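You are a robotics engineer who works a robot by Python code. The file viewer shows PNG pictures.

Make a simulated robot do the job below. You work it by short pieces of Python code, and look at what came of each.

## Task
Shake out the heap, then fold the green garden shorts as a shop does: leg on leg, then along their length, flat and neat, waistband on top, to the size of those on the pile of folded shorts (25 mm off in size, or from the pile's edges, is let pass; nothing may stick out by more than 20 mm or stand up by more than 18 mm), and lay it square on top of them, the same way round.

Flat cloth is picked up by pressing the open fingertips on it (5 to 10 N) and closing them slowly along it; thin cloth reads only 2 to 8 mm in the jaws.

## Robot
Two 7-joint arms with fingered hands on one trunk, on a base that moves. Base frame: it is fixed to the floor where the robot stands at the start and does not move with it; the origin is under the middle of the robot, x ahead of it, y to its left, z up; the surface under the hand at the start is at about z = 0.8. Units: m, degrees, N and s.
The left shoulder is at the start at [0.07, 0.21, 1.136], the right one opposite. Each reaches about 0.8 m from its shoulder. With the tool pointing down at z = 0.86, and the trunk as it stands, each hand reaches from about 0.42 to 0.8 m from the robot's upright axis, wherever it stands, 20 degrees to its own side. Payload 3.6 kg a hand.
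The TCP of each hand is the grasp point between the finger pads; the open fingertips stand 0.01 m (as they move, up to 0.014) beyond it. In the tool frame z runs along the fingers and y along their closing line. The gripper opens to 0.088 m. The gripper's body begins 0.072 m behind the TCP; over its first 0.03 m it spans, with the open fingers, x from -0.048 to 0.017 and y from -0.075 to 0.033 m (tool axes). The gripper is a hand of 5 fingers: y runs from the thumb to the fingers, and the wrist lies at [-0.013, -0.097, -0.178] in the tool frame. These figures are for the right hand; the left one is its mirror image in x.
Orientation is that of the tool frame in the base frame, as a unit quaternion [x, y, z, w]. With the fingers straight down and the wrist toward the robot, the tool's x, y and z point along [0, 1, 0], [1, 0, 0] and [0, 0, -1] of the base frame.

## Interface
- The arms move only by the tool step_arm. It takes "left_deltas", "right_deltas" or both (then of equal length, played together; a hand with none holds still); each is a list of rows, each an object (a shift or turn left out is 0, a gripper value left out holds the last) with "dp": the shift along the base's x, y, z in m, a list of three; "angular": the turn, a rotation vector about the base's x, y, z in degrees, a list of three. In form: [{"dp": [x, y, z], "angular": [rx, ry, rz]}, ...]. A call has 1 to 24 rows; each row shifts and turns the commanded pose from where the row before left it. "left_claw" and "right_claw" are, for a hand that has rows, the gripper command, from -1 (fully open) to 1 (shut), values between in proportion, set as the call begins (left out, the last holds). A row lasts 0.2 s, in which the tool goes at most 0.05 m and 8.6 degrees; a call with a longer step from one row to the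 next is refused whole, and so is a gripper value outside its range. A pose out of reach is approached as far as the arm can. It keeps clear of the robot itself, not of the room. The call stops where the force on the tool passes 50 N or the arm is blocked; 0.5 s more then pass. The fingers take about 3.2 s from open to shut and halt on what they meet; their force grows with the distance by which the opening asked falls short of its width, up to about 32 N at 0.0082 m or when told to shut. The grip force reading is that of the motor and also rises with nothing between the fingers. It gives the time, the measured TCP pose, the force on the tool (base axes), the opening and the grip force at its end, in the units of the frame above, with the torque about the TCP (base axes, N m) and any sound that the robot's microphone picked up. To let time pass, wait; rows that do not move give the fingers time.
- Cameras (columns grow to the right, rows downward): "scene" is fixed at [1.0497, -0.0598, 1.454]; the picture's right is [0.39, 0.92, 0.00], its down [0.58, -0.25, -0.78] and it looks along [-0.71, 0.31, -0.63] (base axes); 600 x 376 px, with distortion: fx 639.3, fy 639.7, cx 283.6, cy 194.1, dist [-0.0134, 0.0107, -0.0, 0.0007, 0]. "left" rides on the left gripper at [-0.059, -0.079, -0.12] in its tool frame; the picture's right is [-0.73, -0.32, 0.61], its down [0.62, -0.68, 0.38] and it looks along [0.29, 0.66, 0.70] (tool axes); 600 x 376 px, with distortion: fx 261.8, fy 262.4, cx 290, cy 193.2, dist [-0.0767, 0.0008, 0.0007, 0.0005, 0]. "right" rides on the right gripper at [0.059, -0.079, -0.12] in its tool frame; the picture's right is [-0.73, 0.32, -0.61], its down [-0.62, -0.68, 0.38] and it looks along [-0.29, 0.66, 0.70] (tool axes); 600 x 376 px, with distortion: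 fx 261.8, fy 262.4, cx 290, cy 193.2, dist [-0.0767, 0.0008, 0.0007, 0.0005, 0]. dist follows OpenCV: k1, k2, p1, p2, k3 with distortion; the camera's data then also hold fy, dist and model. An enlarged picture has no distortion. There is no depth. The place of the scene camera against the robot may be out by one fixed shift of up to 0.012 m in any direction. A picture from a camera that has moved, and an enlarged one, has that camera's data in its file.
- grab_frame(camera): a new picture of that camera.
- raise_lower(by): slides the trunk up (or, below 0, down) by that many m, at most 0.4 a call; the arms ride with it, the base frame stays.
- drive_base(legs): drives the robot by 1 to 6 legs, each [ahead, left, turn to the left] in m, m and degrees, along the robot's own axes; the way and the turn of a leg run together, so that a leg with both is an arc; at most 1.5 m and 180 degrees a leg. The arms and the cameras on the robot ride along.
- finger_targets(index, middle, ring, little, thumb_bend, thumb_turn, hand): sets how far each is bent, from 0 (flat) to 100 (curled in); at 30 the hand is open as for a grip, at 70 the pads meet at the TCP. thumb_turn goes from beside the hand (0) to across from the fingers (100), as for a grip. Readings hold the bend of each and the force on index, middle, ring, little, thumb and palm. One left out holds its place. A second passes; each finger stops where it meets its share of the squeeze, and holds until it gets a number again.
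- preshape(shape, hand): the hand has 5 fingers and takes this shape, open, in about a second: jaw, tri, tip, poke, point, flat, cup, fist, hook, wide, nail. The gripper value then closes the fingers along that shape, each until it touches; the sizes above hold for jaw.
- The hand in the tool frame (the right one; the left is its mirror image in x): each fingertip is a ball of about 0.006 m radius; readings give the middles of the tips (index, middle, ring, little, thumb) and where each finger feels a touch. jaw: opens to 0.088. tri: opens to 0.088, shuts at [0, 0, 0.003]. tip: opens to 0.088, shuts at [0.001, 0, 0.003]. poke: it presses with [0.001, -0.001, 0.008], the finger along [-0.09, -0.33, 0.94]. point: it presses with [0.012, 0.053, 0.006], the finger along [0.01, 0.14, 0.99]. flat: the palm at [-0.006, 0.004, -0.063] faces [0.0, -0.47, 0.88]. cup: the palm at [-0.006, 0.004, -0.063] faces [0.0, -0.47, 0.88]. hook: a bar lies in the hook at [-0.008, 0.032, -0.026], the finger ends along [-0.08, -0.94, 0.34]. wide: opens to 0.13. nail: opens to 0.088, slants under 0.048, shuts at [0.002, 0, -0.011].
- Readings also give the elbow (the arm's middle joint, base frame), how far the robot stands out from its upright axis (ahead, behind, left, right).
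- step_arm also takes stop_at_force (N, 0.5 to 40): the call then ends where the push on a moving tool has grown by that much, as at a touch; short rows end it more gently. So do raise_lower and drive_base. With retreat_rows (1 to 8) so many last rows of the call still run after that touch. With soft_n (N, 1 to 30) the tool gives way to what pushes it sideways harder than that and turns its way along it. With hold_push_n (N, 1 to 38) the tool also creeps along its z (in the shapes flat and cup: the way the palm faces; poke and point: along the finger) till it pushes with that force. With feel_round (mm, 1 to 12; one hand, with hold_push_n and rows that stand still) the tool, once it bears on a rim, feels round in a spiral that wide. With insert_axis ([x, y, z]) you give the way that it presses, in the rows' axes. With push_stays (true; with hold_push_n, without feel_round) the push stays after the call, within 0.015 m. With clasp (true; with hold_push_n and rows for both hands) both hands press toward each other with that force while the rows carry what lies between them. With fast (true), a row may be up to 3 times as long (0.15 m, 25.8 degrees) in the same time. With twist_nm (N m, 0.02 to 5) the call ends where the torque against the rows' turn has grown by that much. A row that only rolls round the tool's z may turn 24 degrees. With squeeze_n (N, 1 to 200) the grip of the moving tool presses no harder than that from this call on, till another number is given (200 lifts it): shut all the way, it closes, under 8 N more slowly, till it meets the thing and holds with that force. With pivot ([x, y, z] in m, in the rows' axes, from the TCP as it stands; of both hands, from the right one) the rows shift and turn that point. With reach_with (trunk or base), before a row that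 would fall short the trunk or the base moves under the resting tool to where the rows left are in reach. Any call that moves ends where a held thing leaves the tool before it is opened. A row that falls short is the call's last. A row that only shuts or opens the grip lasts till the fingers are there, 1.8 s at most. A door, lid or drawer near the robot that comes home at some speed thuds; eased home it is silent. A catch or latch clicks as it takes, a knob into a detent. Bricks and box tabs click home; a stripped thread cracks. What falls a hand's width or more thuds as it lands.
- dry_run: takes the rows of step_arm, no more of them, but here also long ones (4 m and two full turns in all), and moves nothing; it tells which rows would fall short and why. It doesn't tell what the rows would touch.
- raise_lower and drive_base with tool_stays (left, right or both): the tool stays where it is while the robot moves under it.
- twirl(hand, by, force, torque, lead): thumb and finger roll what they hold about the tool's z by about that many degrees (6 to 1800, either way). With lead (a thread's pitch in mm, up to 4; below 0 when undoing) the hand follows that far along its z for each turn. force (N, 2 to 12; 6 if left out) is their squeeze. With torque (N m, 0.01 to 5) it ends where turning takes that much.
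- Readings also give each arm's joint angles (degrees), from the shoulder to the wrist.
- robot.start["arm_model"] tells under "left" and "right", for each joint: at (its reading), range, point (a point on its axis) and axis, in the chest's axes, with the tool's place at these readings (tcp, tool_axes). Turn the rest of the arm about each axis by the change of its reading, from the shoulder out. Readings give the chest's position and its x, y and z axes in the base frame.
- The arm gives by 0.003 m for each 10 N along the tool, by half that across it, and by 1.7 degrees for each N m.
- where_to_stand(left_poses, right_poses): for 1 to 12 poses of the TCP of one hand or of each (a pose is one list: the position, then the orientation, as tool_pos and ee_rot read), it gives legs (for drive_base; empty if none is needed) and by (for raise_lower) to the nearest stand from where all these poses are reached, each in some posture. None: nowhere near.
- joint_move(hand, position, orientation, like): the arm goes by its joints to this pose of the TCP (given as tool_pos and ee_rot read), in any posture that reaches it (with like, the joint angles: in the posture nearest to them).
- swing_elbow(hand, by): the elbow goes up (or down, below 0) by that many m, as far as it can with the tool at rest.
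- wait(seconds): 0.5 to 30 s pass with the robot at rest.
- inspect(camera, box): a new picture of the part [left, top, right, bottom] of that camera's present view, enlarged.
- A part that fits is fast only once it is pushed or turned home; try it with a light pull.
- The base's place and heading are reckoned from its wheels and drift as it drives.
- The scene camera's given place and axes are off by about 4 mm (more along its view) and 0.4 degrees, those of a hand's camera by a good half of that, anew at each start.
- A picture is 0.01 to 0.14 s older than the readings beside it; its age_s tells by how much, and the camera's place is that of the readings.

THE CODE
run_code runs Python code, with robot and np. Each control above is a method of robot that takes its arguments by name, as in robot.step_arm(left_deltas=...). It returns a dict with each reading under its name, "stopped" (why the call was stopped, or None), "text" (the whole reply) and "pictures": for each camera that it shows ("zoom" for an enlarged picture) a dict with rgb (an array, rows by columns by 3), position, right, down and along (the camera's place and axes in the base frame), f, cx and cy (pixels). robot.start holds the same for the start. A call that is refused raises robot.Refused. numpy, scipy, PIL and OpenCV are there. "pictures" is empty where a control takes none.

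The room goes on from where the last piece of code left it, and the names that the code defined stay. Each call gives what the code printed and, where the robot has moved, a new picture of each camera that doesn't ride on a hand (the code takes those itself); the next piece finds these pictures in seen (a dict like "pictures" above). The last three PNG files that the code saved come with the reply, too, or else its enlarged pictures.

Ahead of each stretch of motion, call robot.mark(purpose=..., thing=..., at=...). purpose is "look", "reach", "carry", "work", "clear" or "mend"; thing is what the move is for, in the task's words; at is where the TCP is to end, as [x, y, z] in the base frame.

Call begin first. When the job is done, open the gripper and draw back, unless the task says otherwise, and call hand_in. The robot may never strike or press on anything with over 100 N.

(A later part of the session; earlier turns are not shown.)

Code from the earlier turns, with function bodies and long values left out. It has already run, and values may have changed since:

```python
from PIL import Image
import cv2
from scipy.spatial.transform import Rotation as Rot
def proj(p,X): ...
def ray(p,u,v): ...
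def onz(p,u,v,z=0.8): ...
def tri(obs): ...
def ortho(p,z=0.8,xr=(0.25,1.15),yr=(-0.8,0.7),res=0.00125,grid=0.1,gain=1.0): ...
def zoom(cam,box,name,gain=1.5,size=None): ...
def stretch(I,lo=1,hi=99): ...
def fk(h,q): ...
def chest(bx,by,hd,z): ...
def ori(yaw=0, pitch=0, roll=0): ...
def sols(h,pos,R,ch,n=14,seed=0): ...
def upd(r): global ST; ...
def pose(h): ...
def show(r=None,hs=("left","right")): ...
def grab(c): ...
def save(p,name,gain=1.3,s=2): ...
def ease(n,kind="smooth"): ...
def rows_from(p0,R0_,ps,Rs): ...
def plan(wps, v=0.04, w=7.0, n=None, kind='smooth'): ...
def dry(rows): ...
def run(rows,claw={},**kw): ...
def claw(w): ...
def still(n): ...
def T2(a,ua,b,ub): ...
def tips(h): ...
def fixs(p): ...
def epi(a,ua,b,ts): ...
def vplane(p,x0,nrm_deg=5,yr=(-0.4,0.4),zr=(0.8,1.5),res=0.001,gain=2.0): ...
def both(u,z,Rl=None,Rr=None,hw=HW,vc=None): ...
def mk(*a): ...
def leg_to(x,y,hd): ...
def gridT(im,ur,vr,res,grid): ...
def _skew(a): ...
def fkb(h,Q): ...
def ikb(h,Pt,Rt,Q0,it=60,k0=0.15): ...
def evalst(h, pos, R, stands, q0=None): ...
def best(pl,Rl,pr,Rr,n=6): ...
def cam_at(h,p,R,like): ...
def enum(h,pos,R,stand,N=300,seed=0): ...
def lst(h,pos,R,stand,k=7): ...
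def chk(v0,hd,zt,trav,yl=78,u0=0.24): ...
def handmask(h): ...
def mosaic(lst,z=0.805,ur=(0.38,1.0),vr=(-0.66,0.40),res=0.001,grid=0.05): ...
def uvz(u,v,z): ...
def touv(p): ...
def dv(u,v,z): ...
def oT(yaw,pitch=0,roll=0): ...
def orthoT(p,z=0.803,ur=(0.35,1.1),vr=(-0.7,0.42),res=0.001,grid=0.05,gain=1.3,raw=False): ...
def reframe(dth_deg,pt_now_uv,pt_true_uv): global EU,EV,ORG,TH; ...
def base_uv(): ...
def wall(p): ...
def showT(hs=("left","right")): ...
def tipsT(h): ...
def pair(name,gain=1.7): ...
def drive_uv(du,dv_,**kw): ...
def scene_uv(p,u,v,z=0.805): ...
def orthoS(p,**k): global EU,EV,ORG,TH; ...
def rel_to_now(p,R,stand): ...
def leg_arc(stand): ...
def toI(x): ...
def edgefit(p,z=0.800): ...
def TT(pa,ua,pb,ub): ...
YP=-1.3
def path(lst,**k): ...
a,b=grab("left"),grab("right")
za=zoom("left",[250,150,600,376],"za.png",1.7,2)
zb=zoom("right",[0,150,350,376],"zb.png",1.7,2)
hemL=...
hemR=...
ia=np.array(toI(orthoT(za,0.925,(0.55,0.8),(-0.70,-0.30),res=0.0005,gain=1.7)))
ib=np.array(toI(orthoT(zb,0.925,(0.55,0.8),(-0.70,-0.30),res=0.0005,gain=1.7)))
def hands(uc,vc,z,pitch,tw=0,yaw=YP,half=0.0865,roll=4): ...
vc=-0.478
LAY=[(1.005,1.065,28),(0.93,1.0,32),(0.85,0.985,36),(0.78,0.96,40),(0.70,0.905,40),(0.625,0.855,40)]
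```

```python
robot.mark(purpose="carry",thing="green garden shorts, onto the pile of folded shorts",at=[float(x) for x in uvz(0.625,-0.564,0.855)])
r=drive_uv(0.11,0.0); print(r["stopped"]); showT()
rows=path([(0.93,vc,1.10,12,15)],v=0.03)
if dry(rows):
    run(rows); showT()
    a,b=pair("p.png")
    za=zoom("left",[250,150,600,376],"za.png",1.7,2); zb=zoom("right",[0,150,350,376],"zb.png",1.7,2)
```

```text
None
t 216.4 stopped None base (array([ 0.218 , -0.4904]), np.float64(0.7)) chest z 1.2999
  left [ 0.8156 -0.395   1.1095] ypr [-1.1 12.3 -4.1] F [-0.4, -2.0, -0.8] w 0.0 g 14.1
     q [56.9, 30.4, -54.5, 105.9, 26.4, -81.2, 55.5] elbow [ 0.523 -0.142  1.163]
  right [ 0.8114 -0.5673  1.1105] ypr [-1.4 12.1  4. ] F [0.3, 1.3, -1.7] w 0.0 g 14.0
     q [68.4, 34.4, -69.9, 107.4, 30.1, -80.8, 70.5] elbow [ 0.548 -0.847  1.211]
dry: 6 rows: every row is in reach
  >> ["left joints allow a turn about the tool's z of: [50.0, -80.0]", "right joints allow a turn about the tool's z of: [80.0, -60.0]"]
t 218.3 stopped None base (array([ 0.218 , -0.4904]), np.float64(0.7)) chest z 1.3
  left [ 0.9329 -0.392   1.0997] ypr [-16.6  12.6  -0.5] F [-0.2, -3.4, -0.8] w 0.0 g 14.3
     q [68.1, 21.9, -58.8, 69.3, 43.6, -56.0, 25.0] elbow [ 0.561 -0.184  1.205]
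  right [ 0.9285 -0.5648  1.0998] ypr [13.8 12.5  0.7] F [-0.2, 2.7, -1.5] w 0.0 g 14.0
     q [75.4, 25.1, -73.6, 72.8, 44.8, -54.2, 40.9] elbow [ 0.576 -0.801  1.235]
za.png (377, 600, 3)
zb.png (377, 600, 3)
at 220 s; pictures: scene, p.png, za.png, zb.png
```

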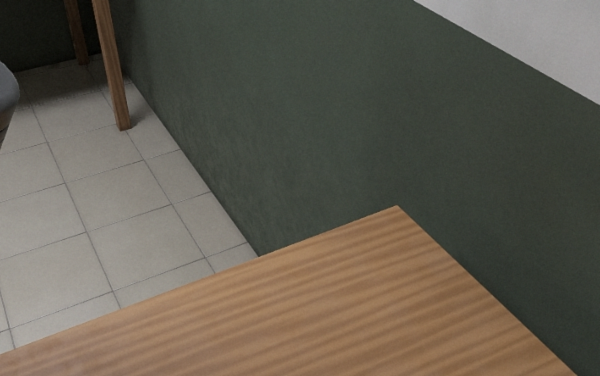

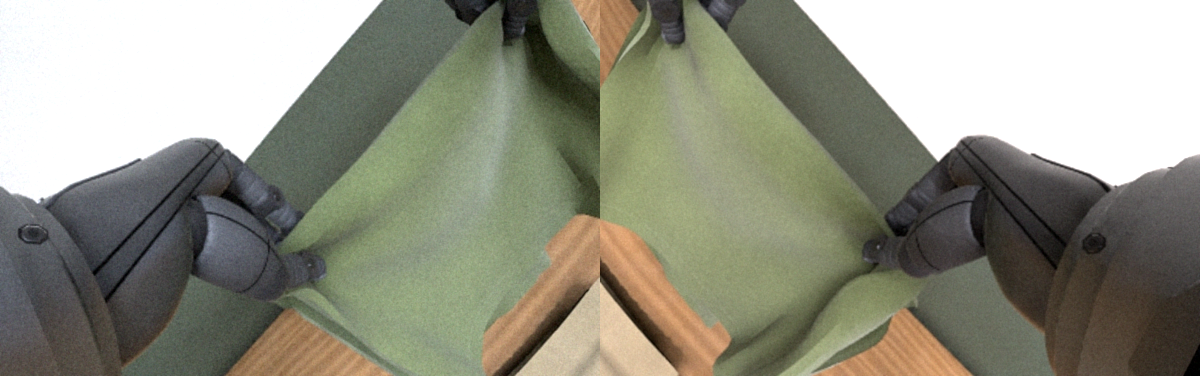

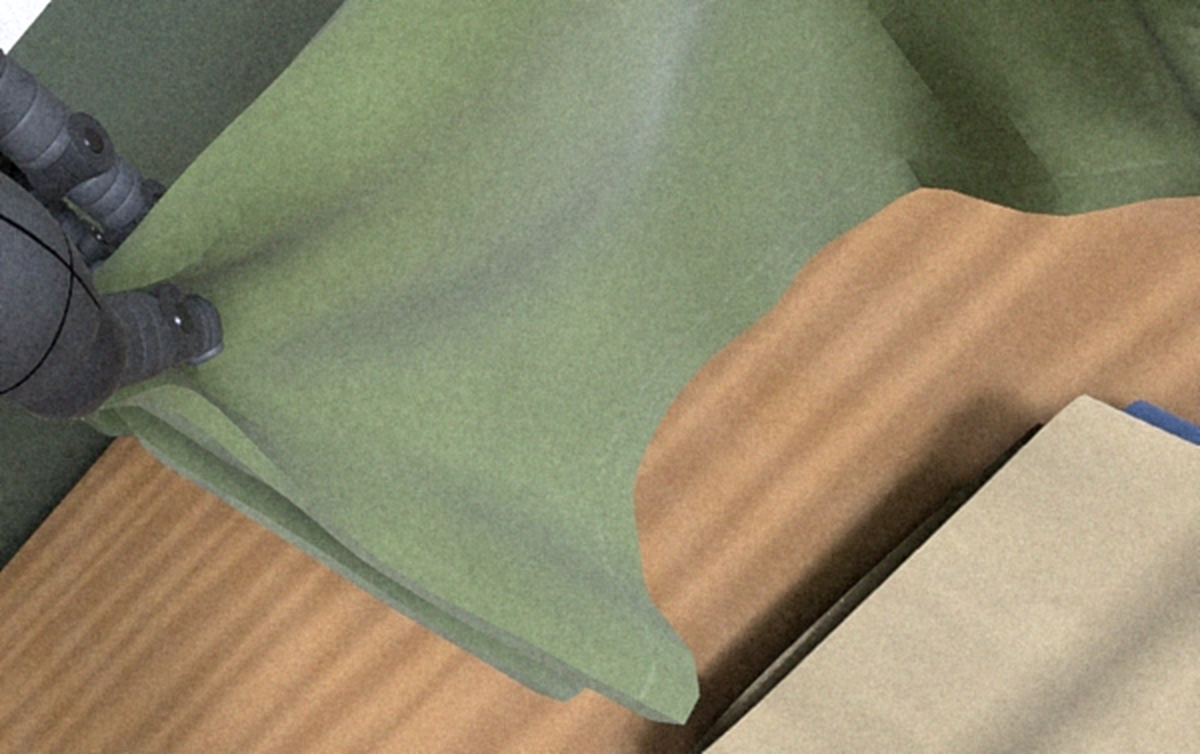

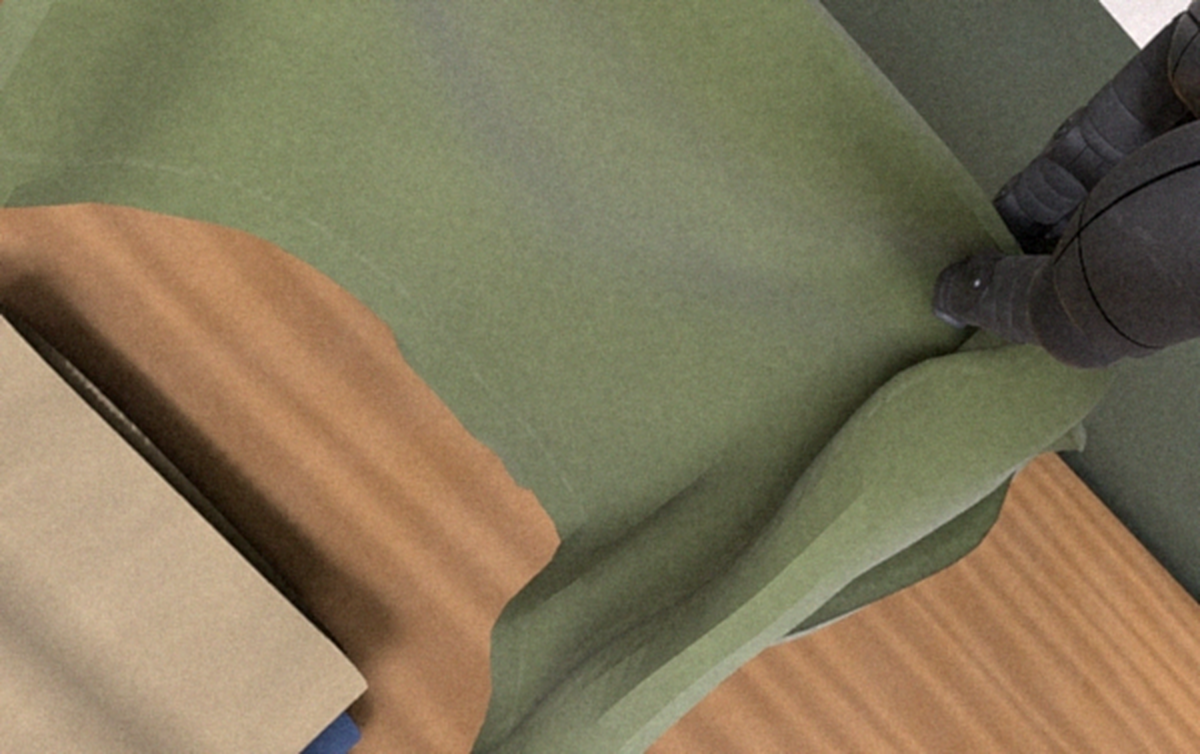

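```python
print("pile waist R corner",TT(za,(1086,394),zb,(367,688)))
print("far edge L",touv(onz(za,705/2,750/2,0.83)),touv(onz(za,1086/2,394/2,0.83)),"R",touv(onz(zb,0,315/2,0.83)),touv(onz(zb,367/2,688/2,0.83)))
zc=zoom("left",[400,0,600,376],"zc.png",1.7,2); zd=zoom("right",[0,0,200,376],"zd.png",1.7,2)
ia=np.array(toI(orthoT(zc,0.92,(0.75,1.05),(-0.72,-0.28),res=0.0005,gain=1.7))); ib=np.array(toI(orthoT(zd,0.92,(0.75,1.05),(-0.72,-0.28),res=0.0005,gain=1.7)))
Image.fromarray(np.vstack([ia,ib])).save("m.png")
```

```text
pile waist R corner (array([ 0.8561, -0.5465,  0.8294]), [array([-8.1, -4.5]), array([-6.6,  5.5])])
far edge L [ 0.8586 -0.3745  0.83  ] [ 0.8523 -0.5458  0.83  ] R [ 0.8661 -0.377   0.83  ] [ 0.8597 -0.5469  0.83  ]
zc.png (377, 600, 3)
zd.png (377, 600, 3)
at 223 s; pictures: zc.png, zd.png, m.png
```

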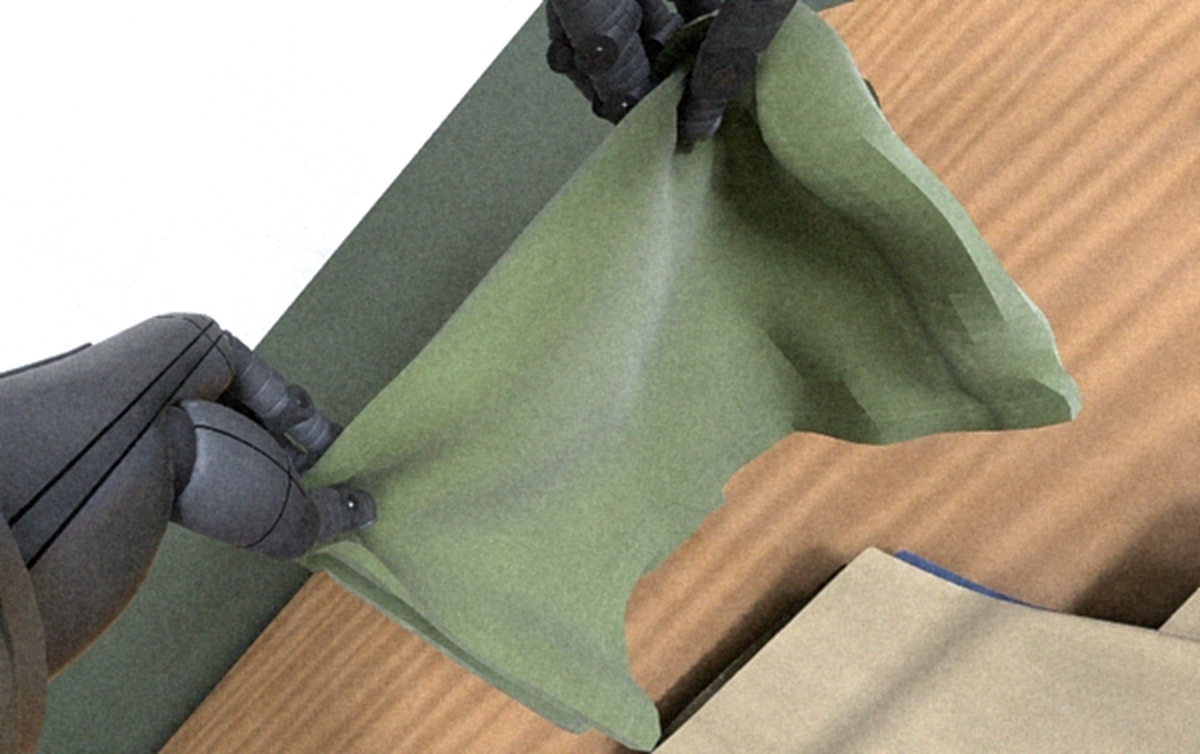

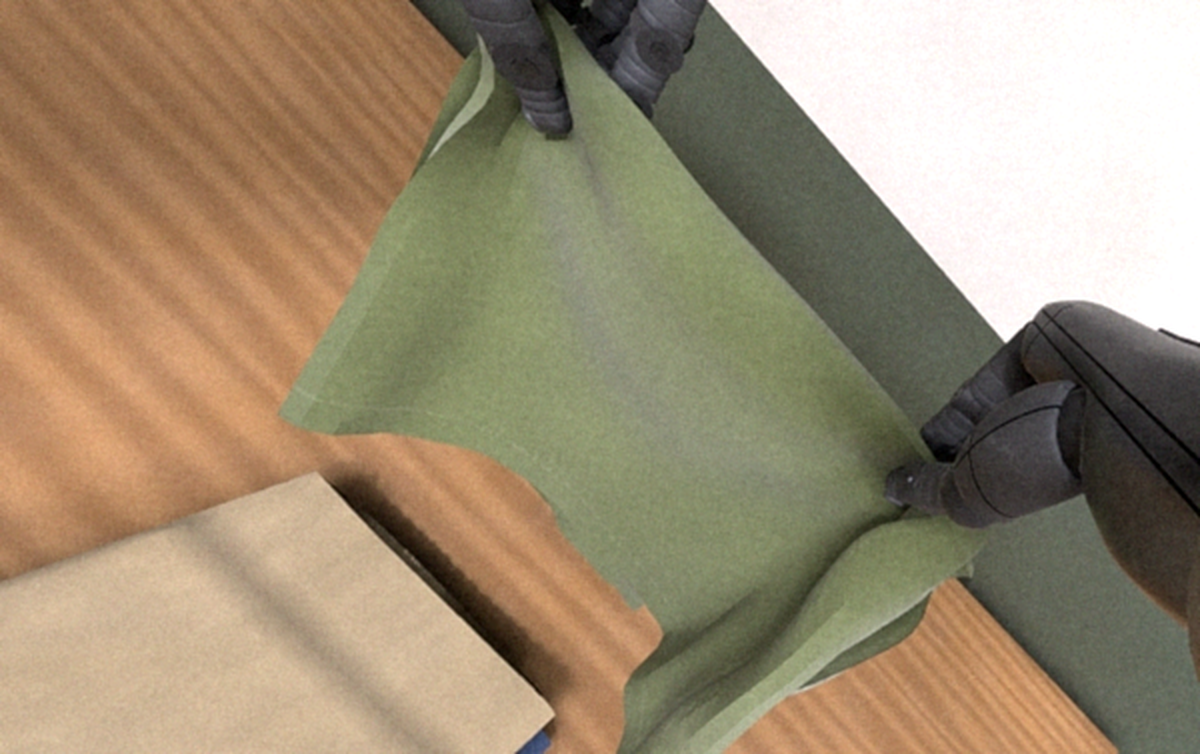

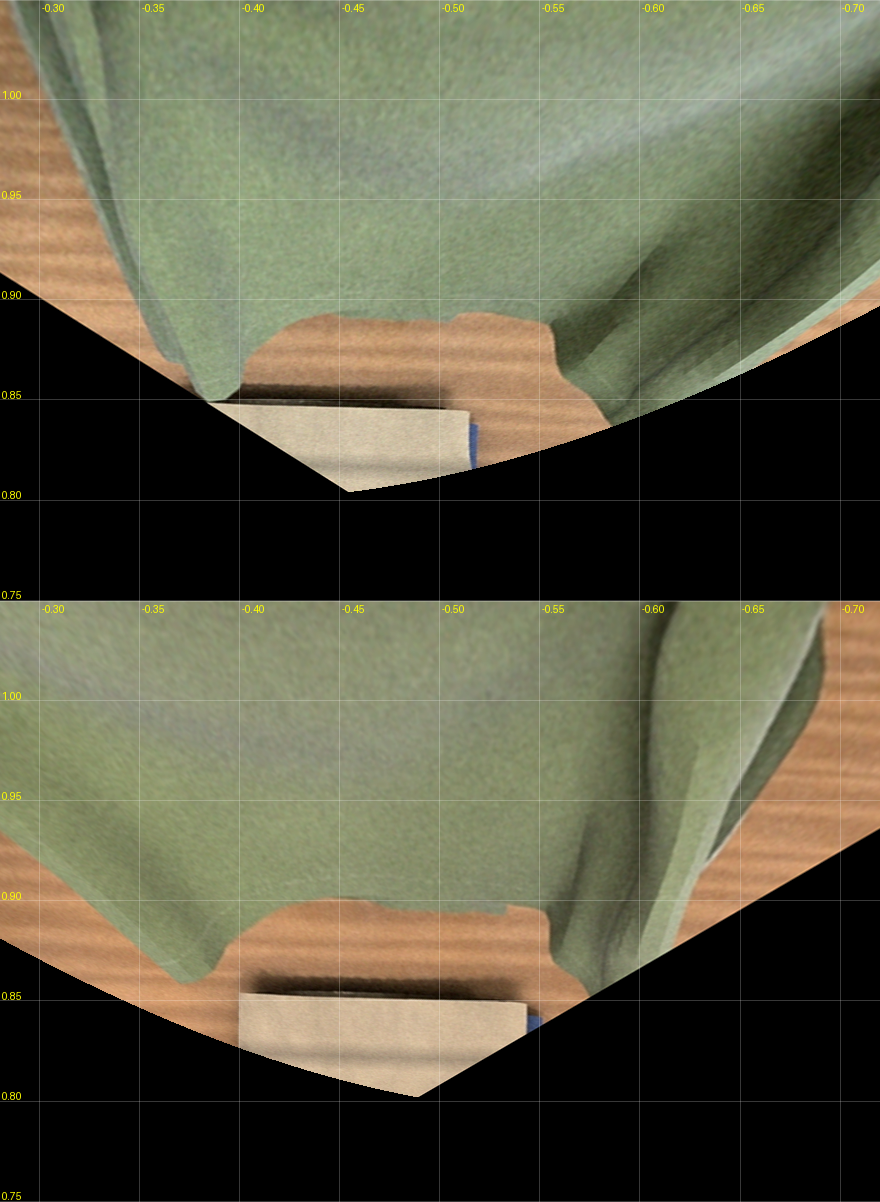

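```python
print("waistband corner",TT(zc,(724,490),zd,(641,606)), "pile far-left",touv(onz(zd,317/2,472/2,0.83)))
YP=-1.5
def hands(uc,vc,z,pitch,tw=0,half=0.0865,roll=4):
    yaw=YP
    t=np.array([-np.sin(np.radians(yaw)),np.cos(np.radians(yaw))])
    Rz=lambda d: Rot.from_euler("z",d,degrees=True).as_matrix()
    return {"left":(uvz(uc+half*t[0],vc+half*t[1],z),oT(yaw,pitch,-roll)@Rz(tw)),"right":(uvz(uc-half*t[0],vc-half*t[1],z),oT(yaw,pitch,roll)@Rz(-tw))}
LAY=[(1.005,1.075,28),(0.93,1.003,32),(0.85,0.985,36),(0.78,0.962,40)]
rows=path([(u,vc,z,p,15) for u,z,p in LAY],v=0.024,w=5)
if dry(rows):
    run(rows); showT()
    a,b=pair("p.png")
    zc=zoom("left",[300,0,600,376],"zc.png",1.9,2); zd=zoom("right",[0,0,300,376],"zd.png",1.9,2)
```

```text
waistband corner (array([ 0.9146, -0.5335,  0.849 ]), [array([-2.9, -1.9]), array([-2.7,  2.1])]) pile far-left [ 0.8675 -0.3582  0.83  ]
dry: 16 rows: every row is in reach
  >> ["left joints allow a turn about the tool's z of: [100.0, -50.0]", "right joints allow a turn about the tool's z of: [80.0, -100.0]"]
t 227.0 stopped None base (array([ 0.218 , -0.4904]), np.float64(0.7)) chest z 1.3005
  left [ 0.7816 -0.3916  0.962 ] ypr [-20.8  39.2   8.5] F [0.3, -4.9, 0.4] w 0.0 g 14.1
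     q [12.4, 26.0, -38.3, 104.4, -23.6, -32.7, 46.5] elbow [ 0.366 -0.161  1.029]
  right [ 0.7776 -0.5642  0.962 ] ypr [18.5 39.5 -8.8] F [1.9, 2.3, -2.1] w 0.0 g 14.0
     q [28.4, 34.9, -63.7, 105.4, -34.4, -49.7, 74.9] elbow [ 0.433 -0.853  1.072]
zc.png (377, 600, 3)
zd.png (377, 600, 3)
at 227 s; pictures: scene, p.png, zc.png, zd.png
```

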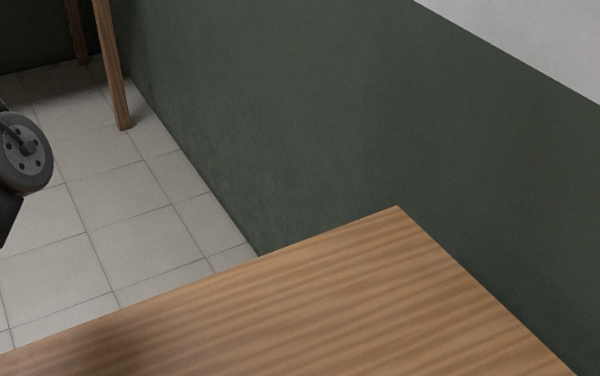

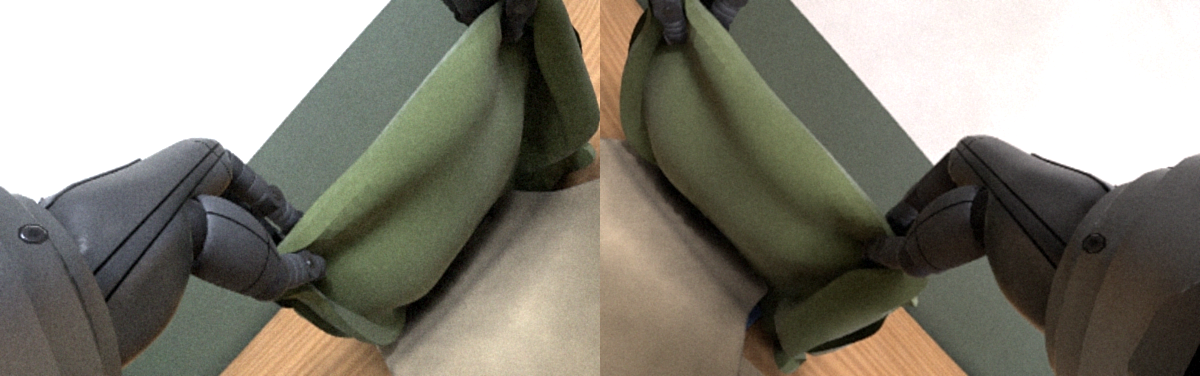

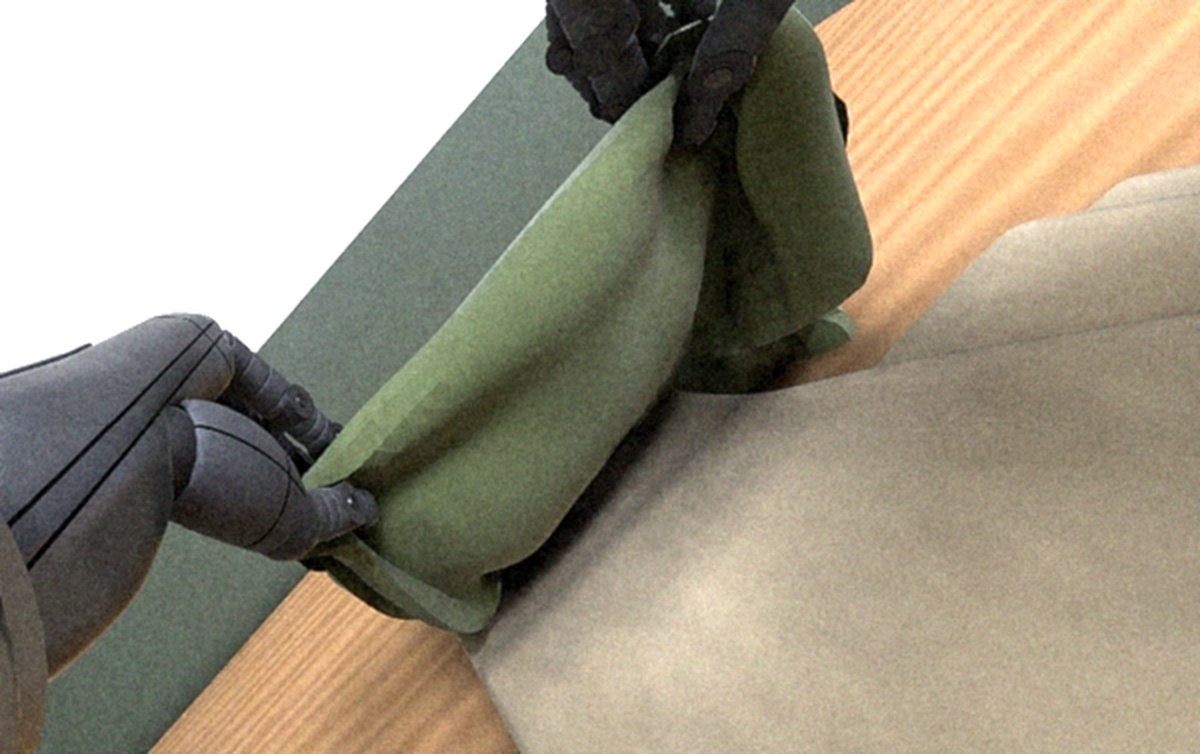

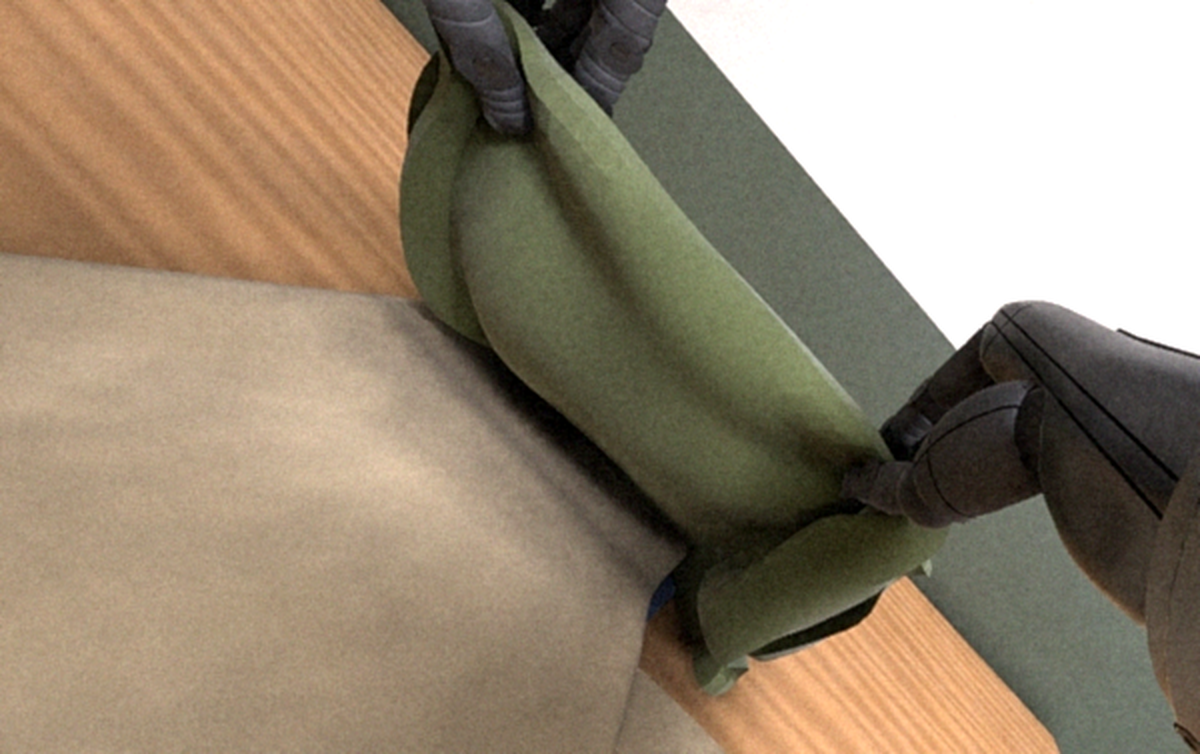

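```python
ze=zoom("left",[490,20,600,200],"ze.png",2.6,2); zf=zoom("right",[130,260,320,376],"zf.png",2.6,2); zg=zoom("left",[270,250,450,376],"zg.png",2.2,2)
```

```text
ze.png (377, 600, 3)
zf.png (377, 600, 3)
zg.png (377, 600, 3)
at 227 s; pictures: ze.png, zf.png, zg.png
```

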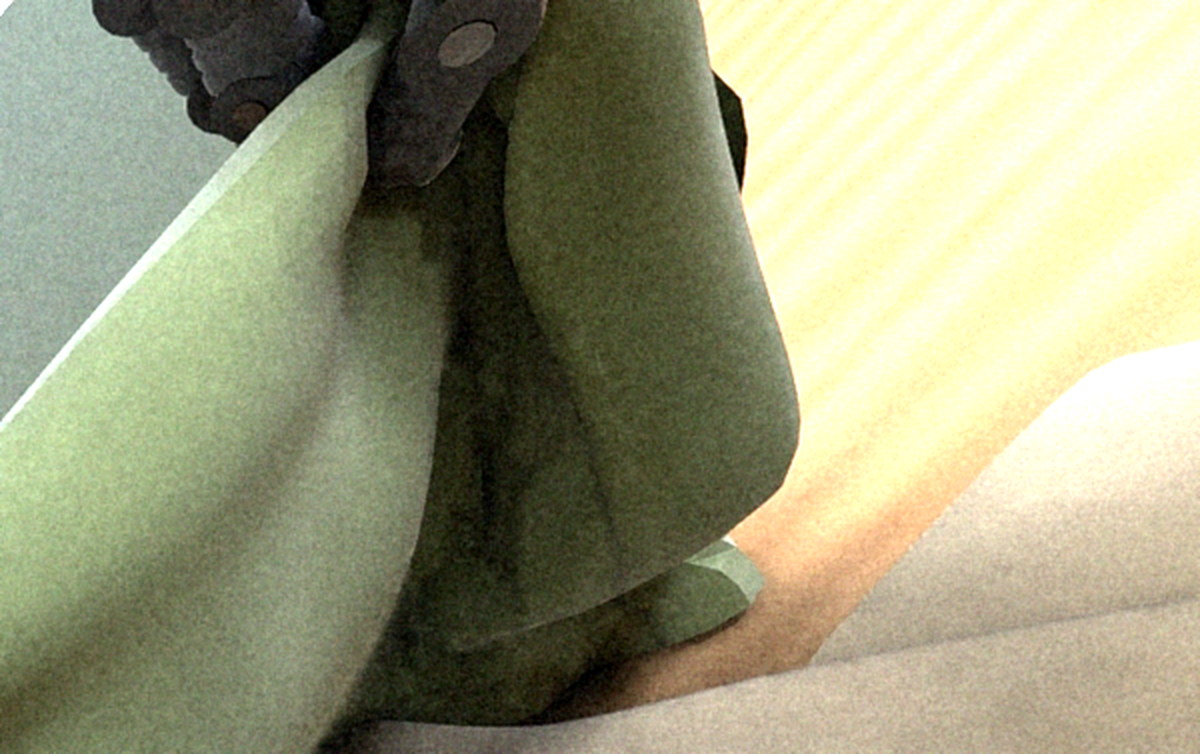

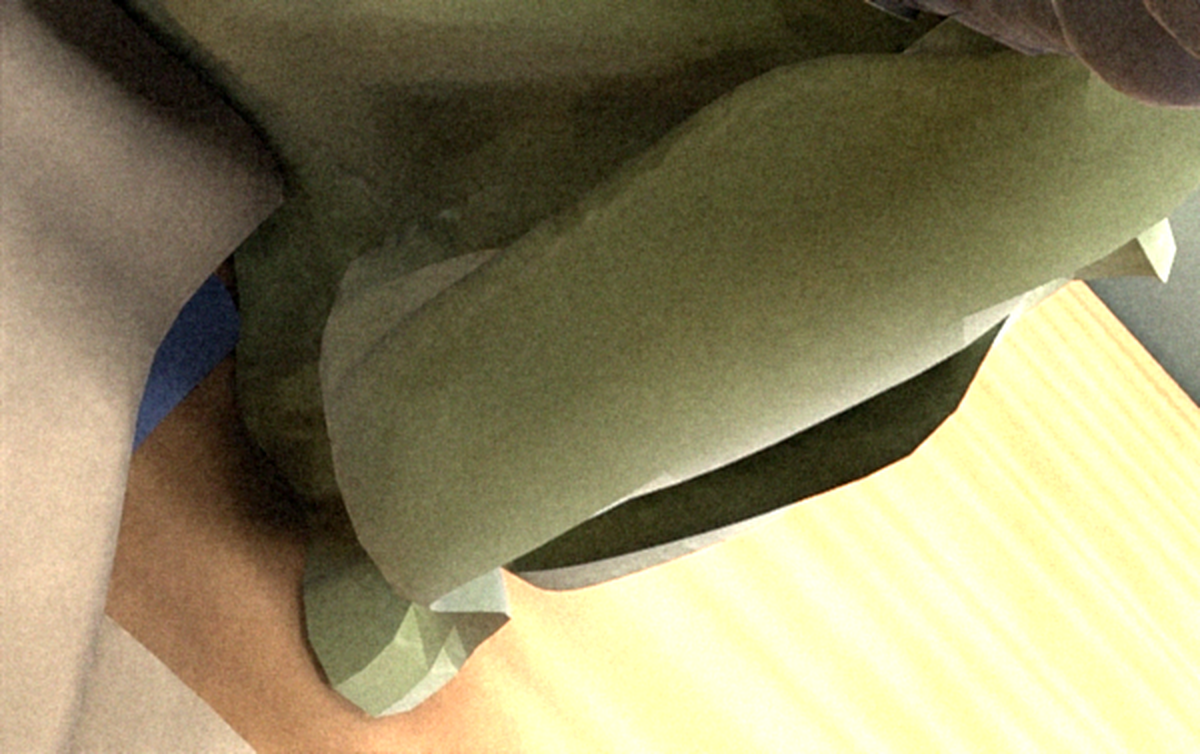

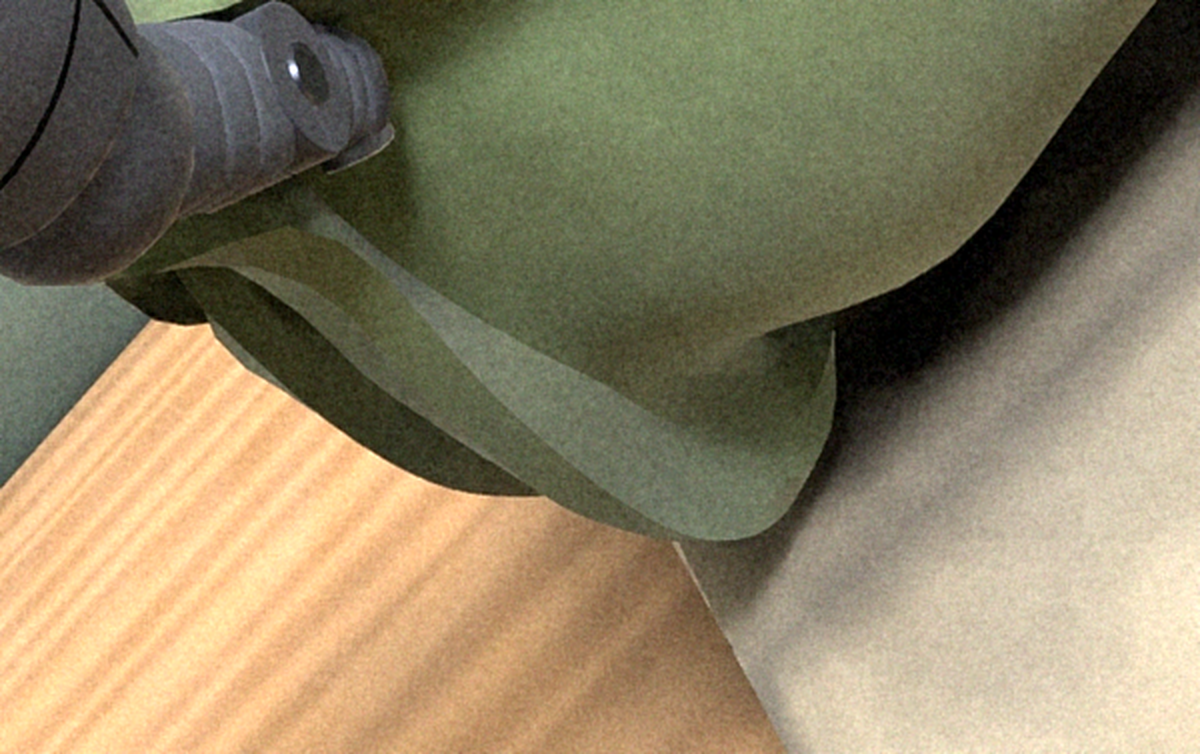

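```python
print("corner",TT(ze,(762,585),zf,(378,714)),"knee",TT(ze,(785,480),zf,(410,603)))
rows=path([(0.712,vc,0.957,42,15)],v=0.018,w=5)
if dry(rows):
    run(rows); showT()
    a,b=pair("p.png")
    zc=zoom("left",[300,0,600,376],"zc.png",1.9,2); zd=zoom("right",[0,0,300,376],"zd.png",1.9,2)
```

```text
corner (array([ 0.8229, -0.6094,  0.8052]), [array([-10.4,  -4. ]), array([-11.3,  12. ])]) knee (array([ 0.7856, -0.5871,  0.8542]), [array([-11.2,  -3.8]), array([-12. ,  12.2])])
dry: 6 rows: every row is in reach
  >> ["left joints allow a turn about the tool's z of: [100.0, -40.0]", "right joints allow a turn about the tool's z of: [80.0, -110.0]"]
t 228.9 stopped None base (array([ 0.218 , -0.4904]), np.float64(0.7)) chest z 1.3003
  left [ 0.7148 -0.3917  0.9575] ypr [-21.6  41.3   9. ] F [0.2, -5.0, 0.1] w 0.0 g 14.6
     q [-1.5, 26.6, -34.4, 114.7, -33.4, -31.2, 48.3] elbow [ 0.299 -0.158  1.018]
  right [ 0.7097 -0.5646  0.957 ] ypr [18.4 41.1 -9.2] F [1.9, 2.6, -2.9] w 0.0 g 14.0
     q [19.7, 38.3, -65.3, 115.4, -44.2, -56.1, 77.6] elbow [ 0.393 -0.869  1.063]
zc.png (377, 600, 3)
zd.png (377, 600, 3)
at 229 s; pictures: scene, p.png, zc.png, zd.png
```

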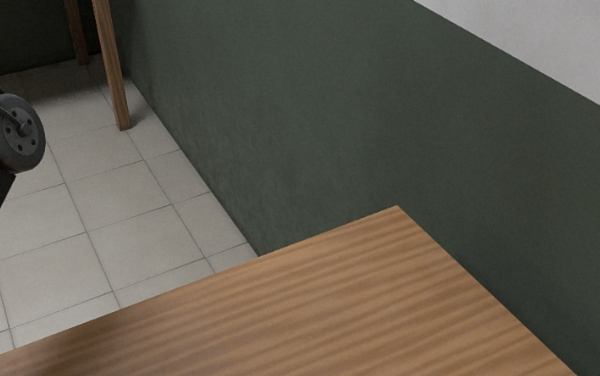

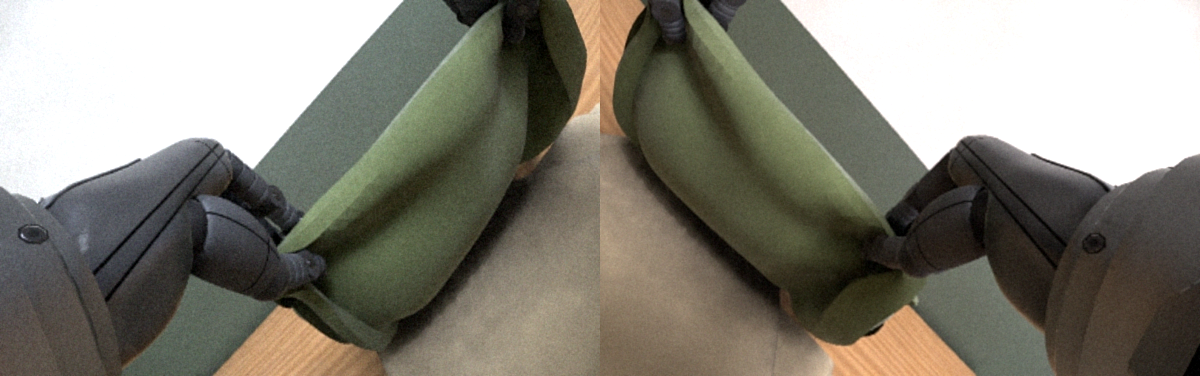

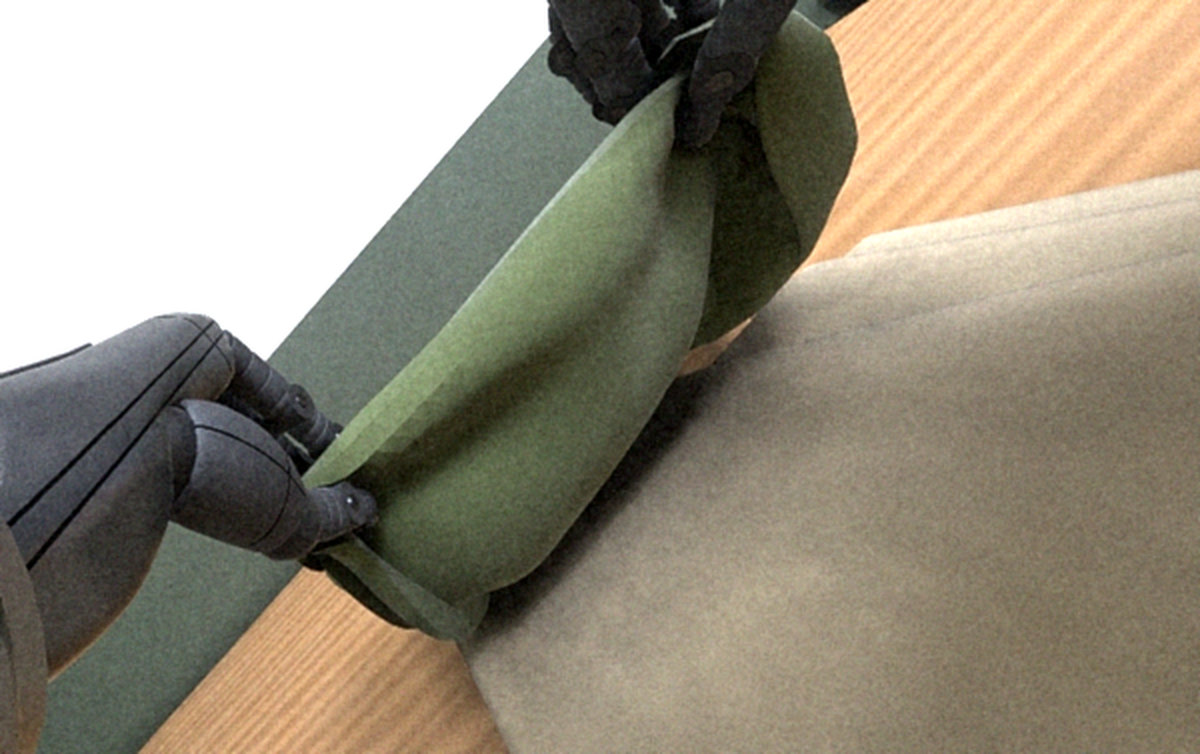

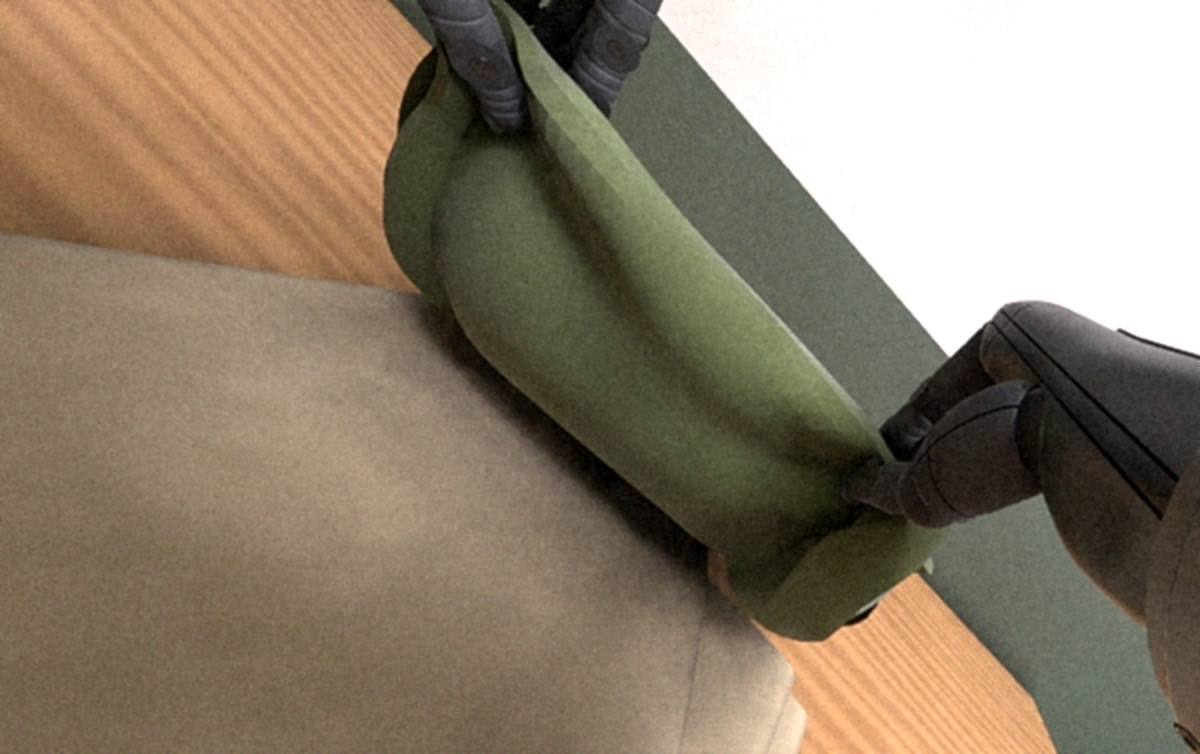

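```python
vc=-0.481
rows=path([(0.665,vc,0.917,42,15),(0.632,vc,0.880,42,14),(0.614,vc,0.857,42,13)],v=0.016,w=5)
if dry(rows):
    run(rows); showT(); print(tipsT("left").round(3)); print(tipsT("right").round(3))
    a,b=pair("p.png")
    zc=zoom("left",[300,0,600,376],"zc.png",1.9,2); zd=zoom("right",[0,0,300,376],"zd.png",1.9,2)
```

```text
dry: 11 rows: every row is in reach
  >> ["left joints allow a turn about the tool's z of: [230.0, 0.0]", "right joints allow a turn about the tool's z of: [100.0, -240.0]"]
t 232.0 stopped None base (array([ 0.218 , -0.4904]), np.float64(0.7)) chest z 1.2994
  left [ 0.6155 -0.3943  0.8573] ypr [-19.4  41.8   8.2] F [1.7, -4.7, 2.4] w 0.0 g 13.9
     q [-30.1, -3.0, -9.4, 106.1, -73.1, 5.7, 58.3] elbow [ 0.156 -0.304  1.02 ]
  right [ 0.6113 -0.5675  0.8575] ypr [16.2 42.1 -7.8] F [2.9, 2.2, -0.3] w 0.0 g 13.6
     q [5.0, 36.5, -71.6, 105.7, -71.4, -59.3, 98.0] elbow [ 0.326 -0.861  1.038]
[[ 0.616 -0.402  0.854]
 [ 0.62  -0.384  0.855]
 [ 0.621 -0.371  0.859]
 [ 0.617 -0.359  0.868]
 [ 0.606 -0.393  0.845]]
[[ 0.617 -0.565  0.858]
 [ 0.617 -0.576  0.858]
 [ 0.614 -0.59   0.858]
 [ 0.611 -0.604  0.869]
 [ 0.606 -0.567  0.849]]
zc.png (377, 600, 3)
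zd.png (377, 600, 3)
at 232 s; pictures: scene, p.png, zc.png, zd.png
```

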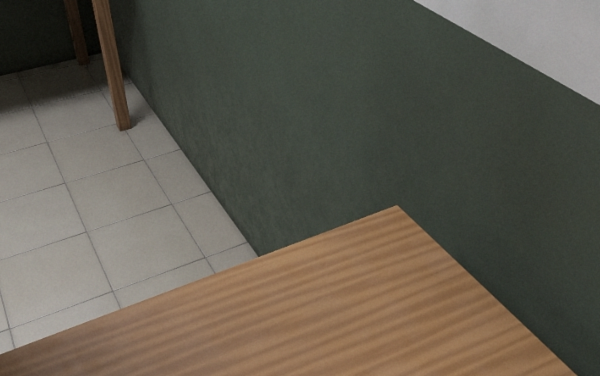

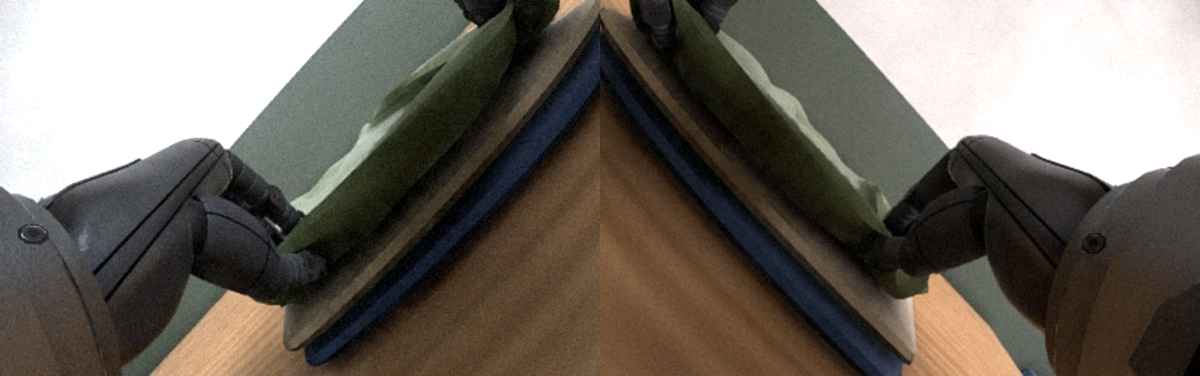

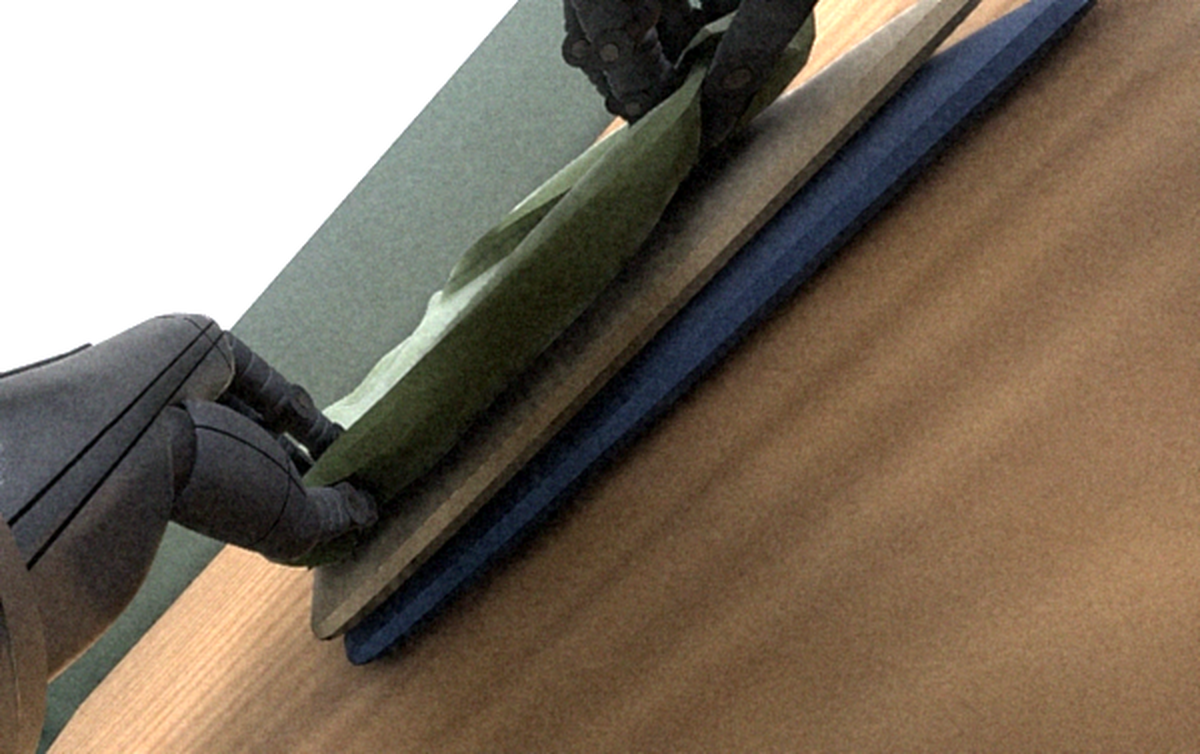

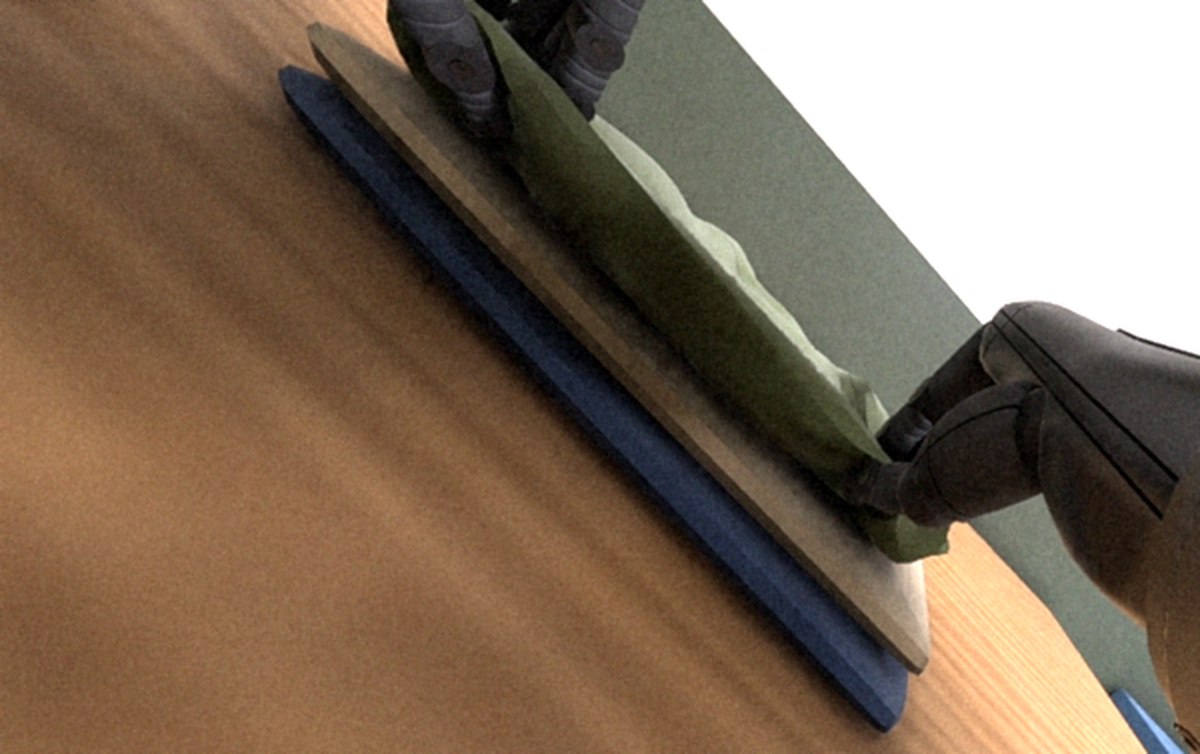

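```python
print("beige NL top",TT(zc,(316,632),zd,(318,23)),"bottom",TT(zc,(324,639),zd,(309,33)))
print("blue NL",TT(zc,(360,664),zd,(279,76)))
for z in (0.825,0.83): print(z,"beige NR",touv(onz(zd,926/2,668/2,z)),"edge pts",[touv(onz(zd,x/2,y/2,z))[:2].round(3).tolist() for x,y in ((330,60),(600,335),(900,640))],[touv(onz(zc,x/2,y/2,z))[:2].round(3).tolist() for x,y in ((340,607),(620,345),(935,35))])
print(touv(zc["position"]),touv(zd["position"]))
# rectified views, looking straight ahead
def view(p,fov=70,pitch=-15,yaw=0,W=1200,H=600,gain=2.0):
    f=W/2/np.tan(np.radians(fov/2)); fw=dv(np.cos(np.radians(yaw))*np.cos(np.radians(pitch)),np.sin(np.radians(yaw))*np.cos(np.radians(pitch)),np.sin(np.radians(pitch)))
    rt=np.cross(fw,[0,0,1.]); rt/=np.linalg.norm(rt); dn=np.cross(fw,rt)
    x,y=np.meshgrid(np.arange(W)-W/2,np.arange(H)-H/2)
    X=np.array(p["position"])+fw+x[...,None]/f*rt+y[...,None]/f*dn
    uv=np.nan_to_num(proj(p,X),nan=-10).astype(np.float32)
    im=cv2.remap(np.ascontiguousarray(p["rgb"]),uv[...,0],uv[...,1],cv2.INTER_CUBIC)
    return np.clip(im.astype(float)*gain,0,255).astype(np.uint8)
Image.fromarray(np.vstack([view(zc,100,-12,-15,H=450),view(zd,100,-12,15,H=450)])).save("m.png")
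```

```text
beige NL top (array([ 0.6054, -0.3471,  0.8269]), [array([-2.8, -4.3]), array([-7.2,  1.2])]) bottom (array([ 0.6055, -0.3471,  0.8228]), [array([-2.7, -4.3]), array([-7.2,  1.1])])
blue NL (array([ 0.6051, -0.3494,  0.8068]), [array([-2.8, -4.7]), array([-8.1,  0.9])])
0.825 beige NR [ 0.5972 -0.6298  0.825 ] edge pts [[0.606, -0.358], [0.602, -0.471], [0.598, -0.616]] [[0.601, -0.361], [0.587, -0.487], [0.581, -0.6]]
0.83 beige NR [ 0.5862 -0.622   0.83  ] edge pts [[0.594, -0.372], [0.591, -0.476], [0.587, -0.609]] [[0.591, -0.366], [0.577, -0.482], [0.572, -0.585]]
[ 0.4656 -0.4213  0.8876] [ 0.4617 -0.5325  0.8871]
at 232 s; pictures: m.png
```

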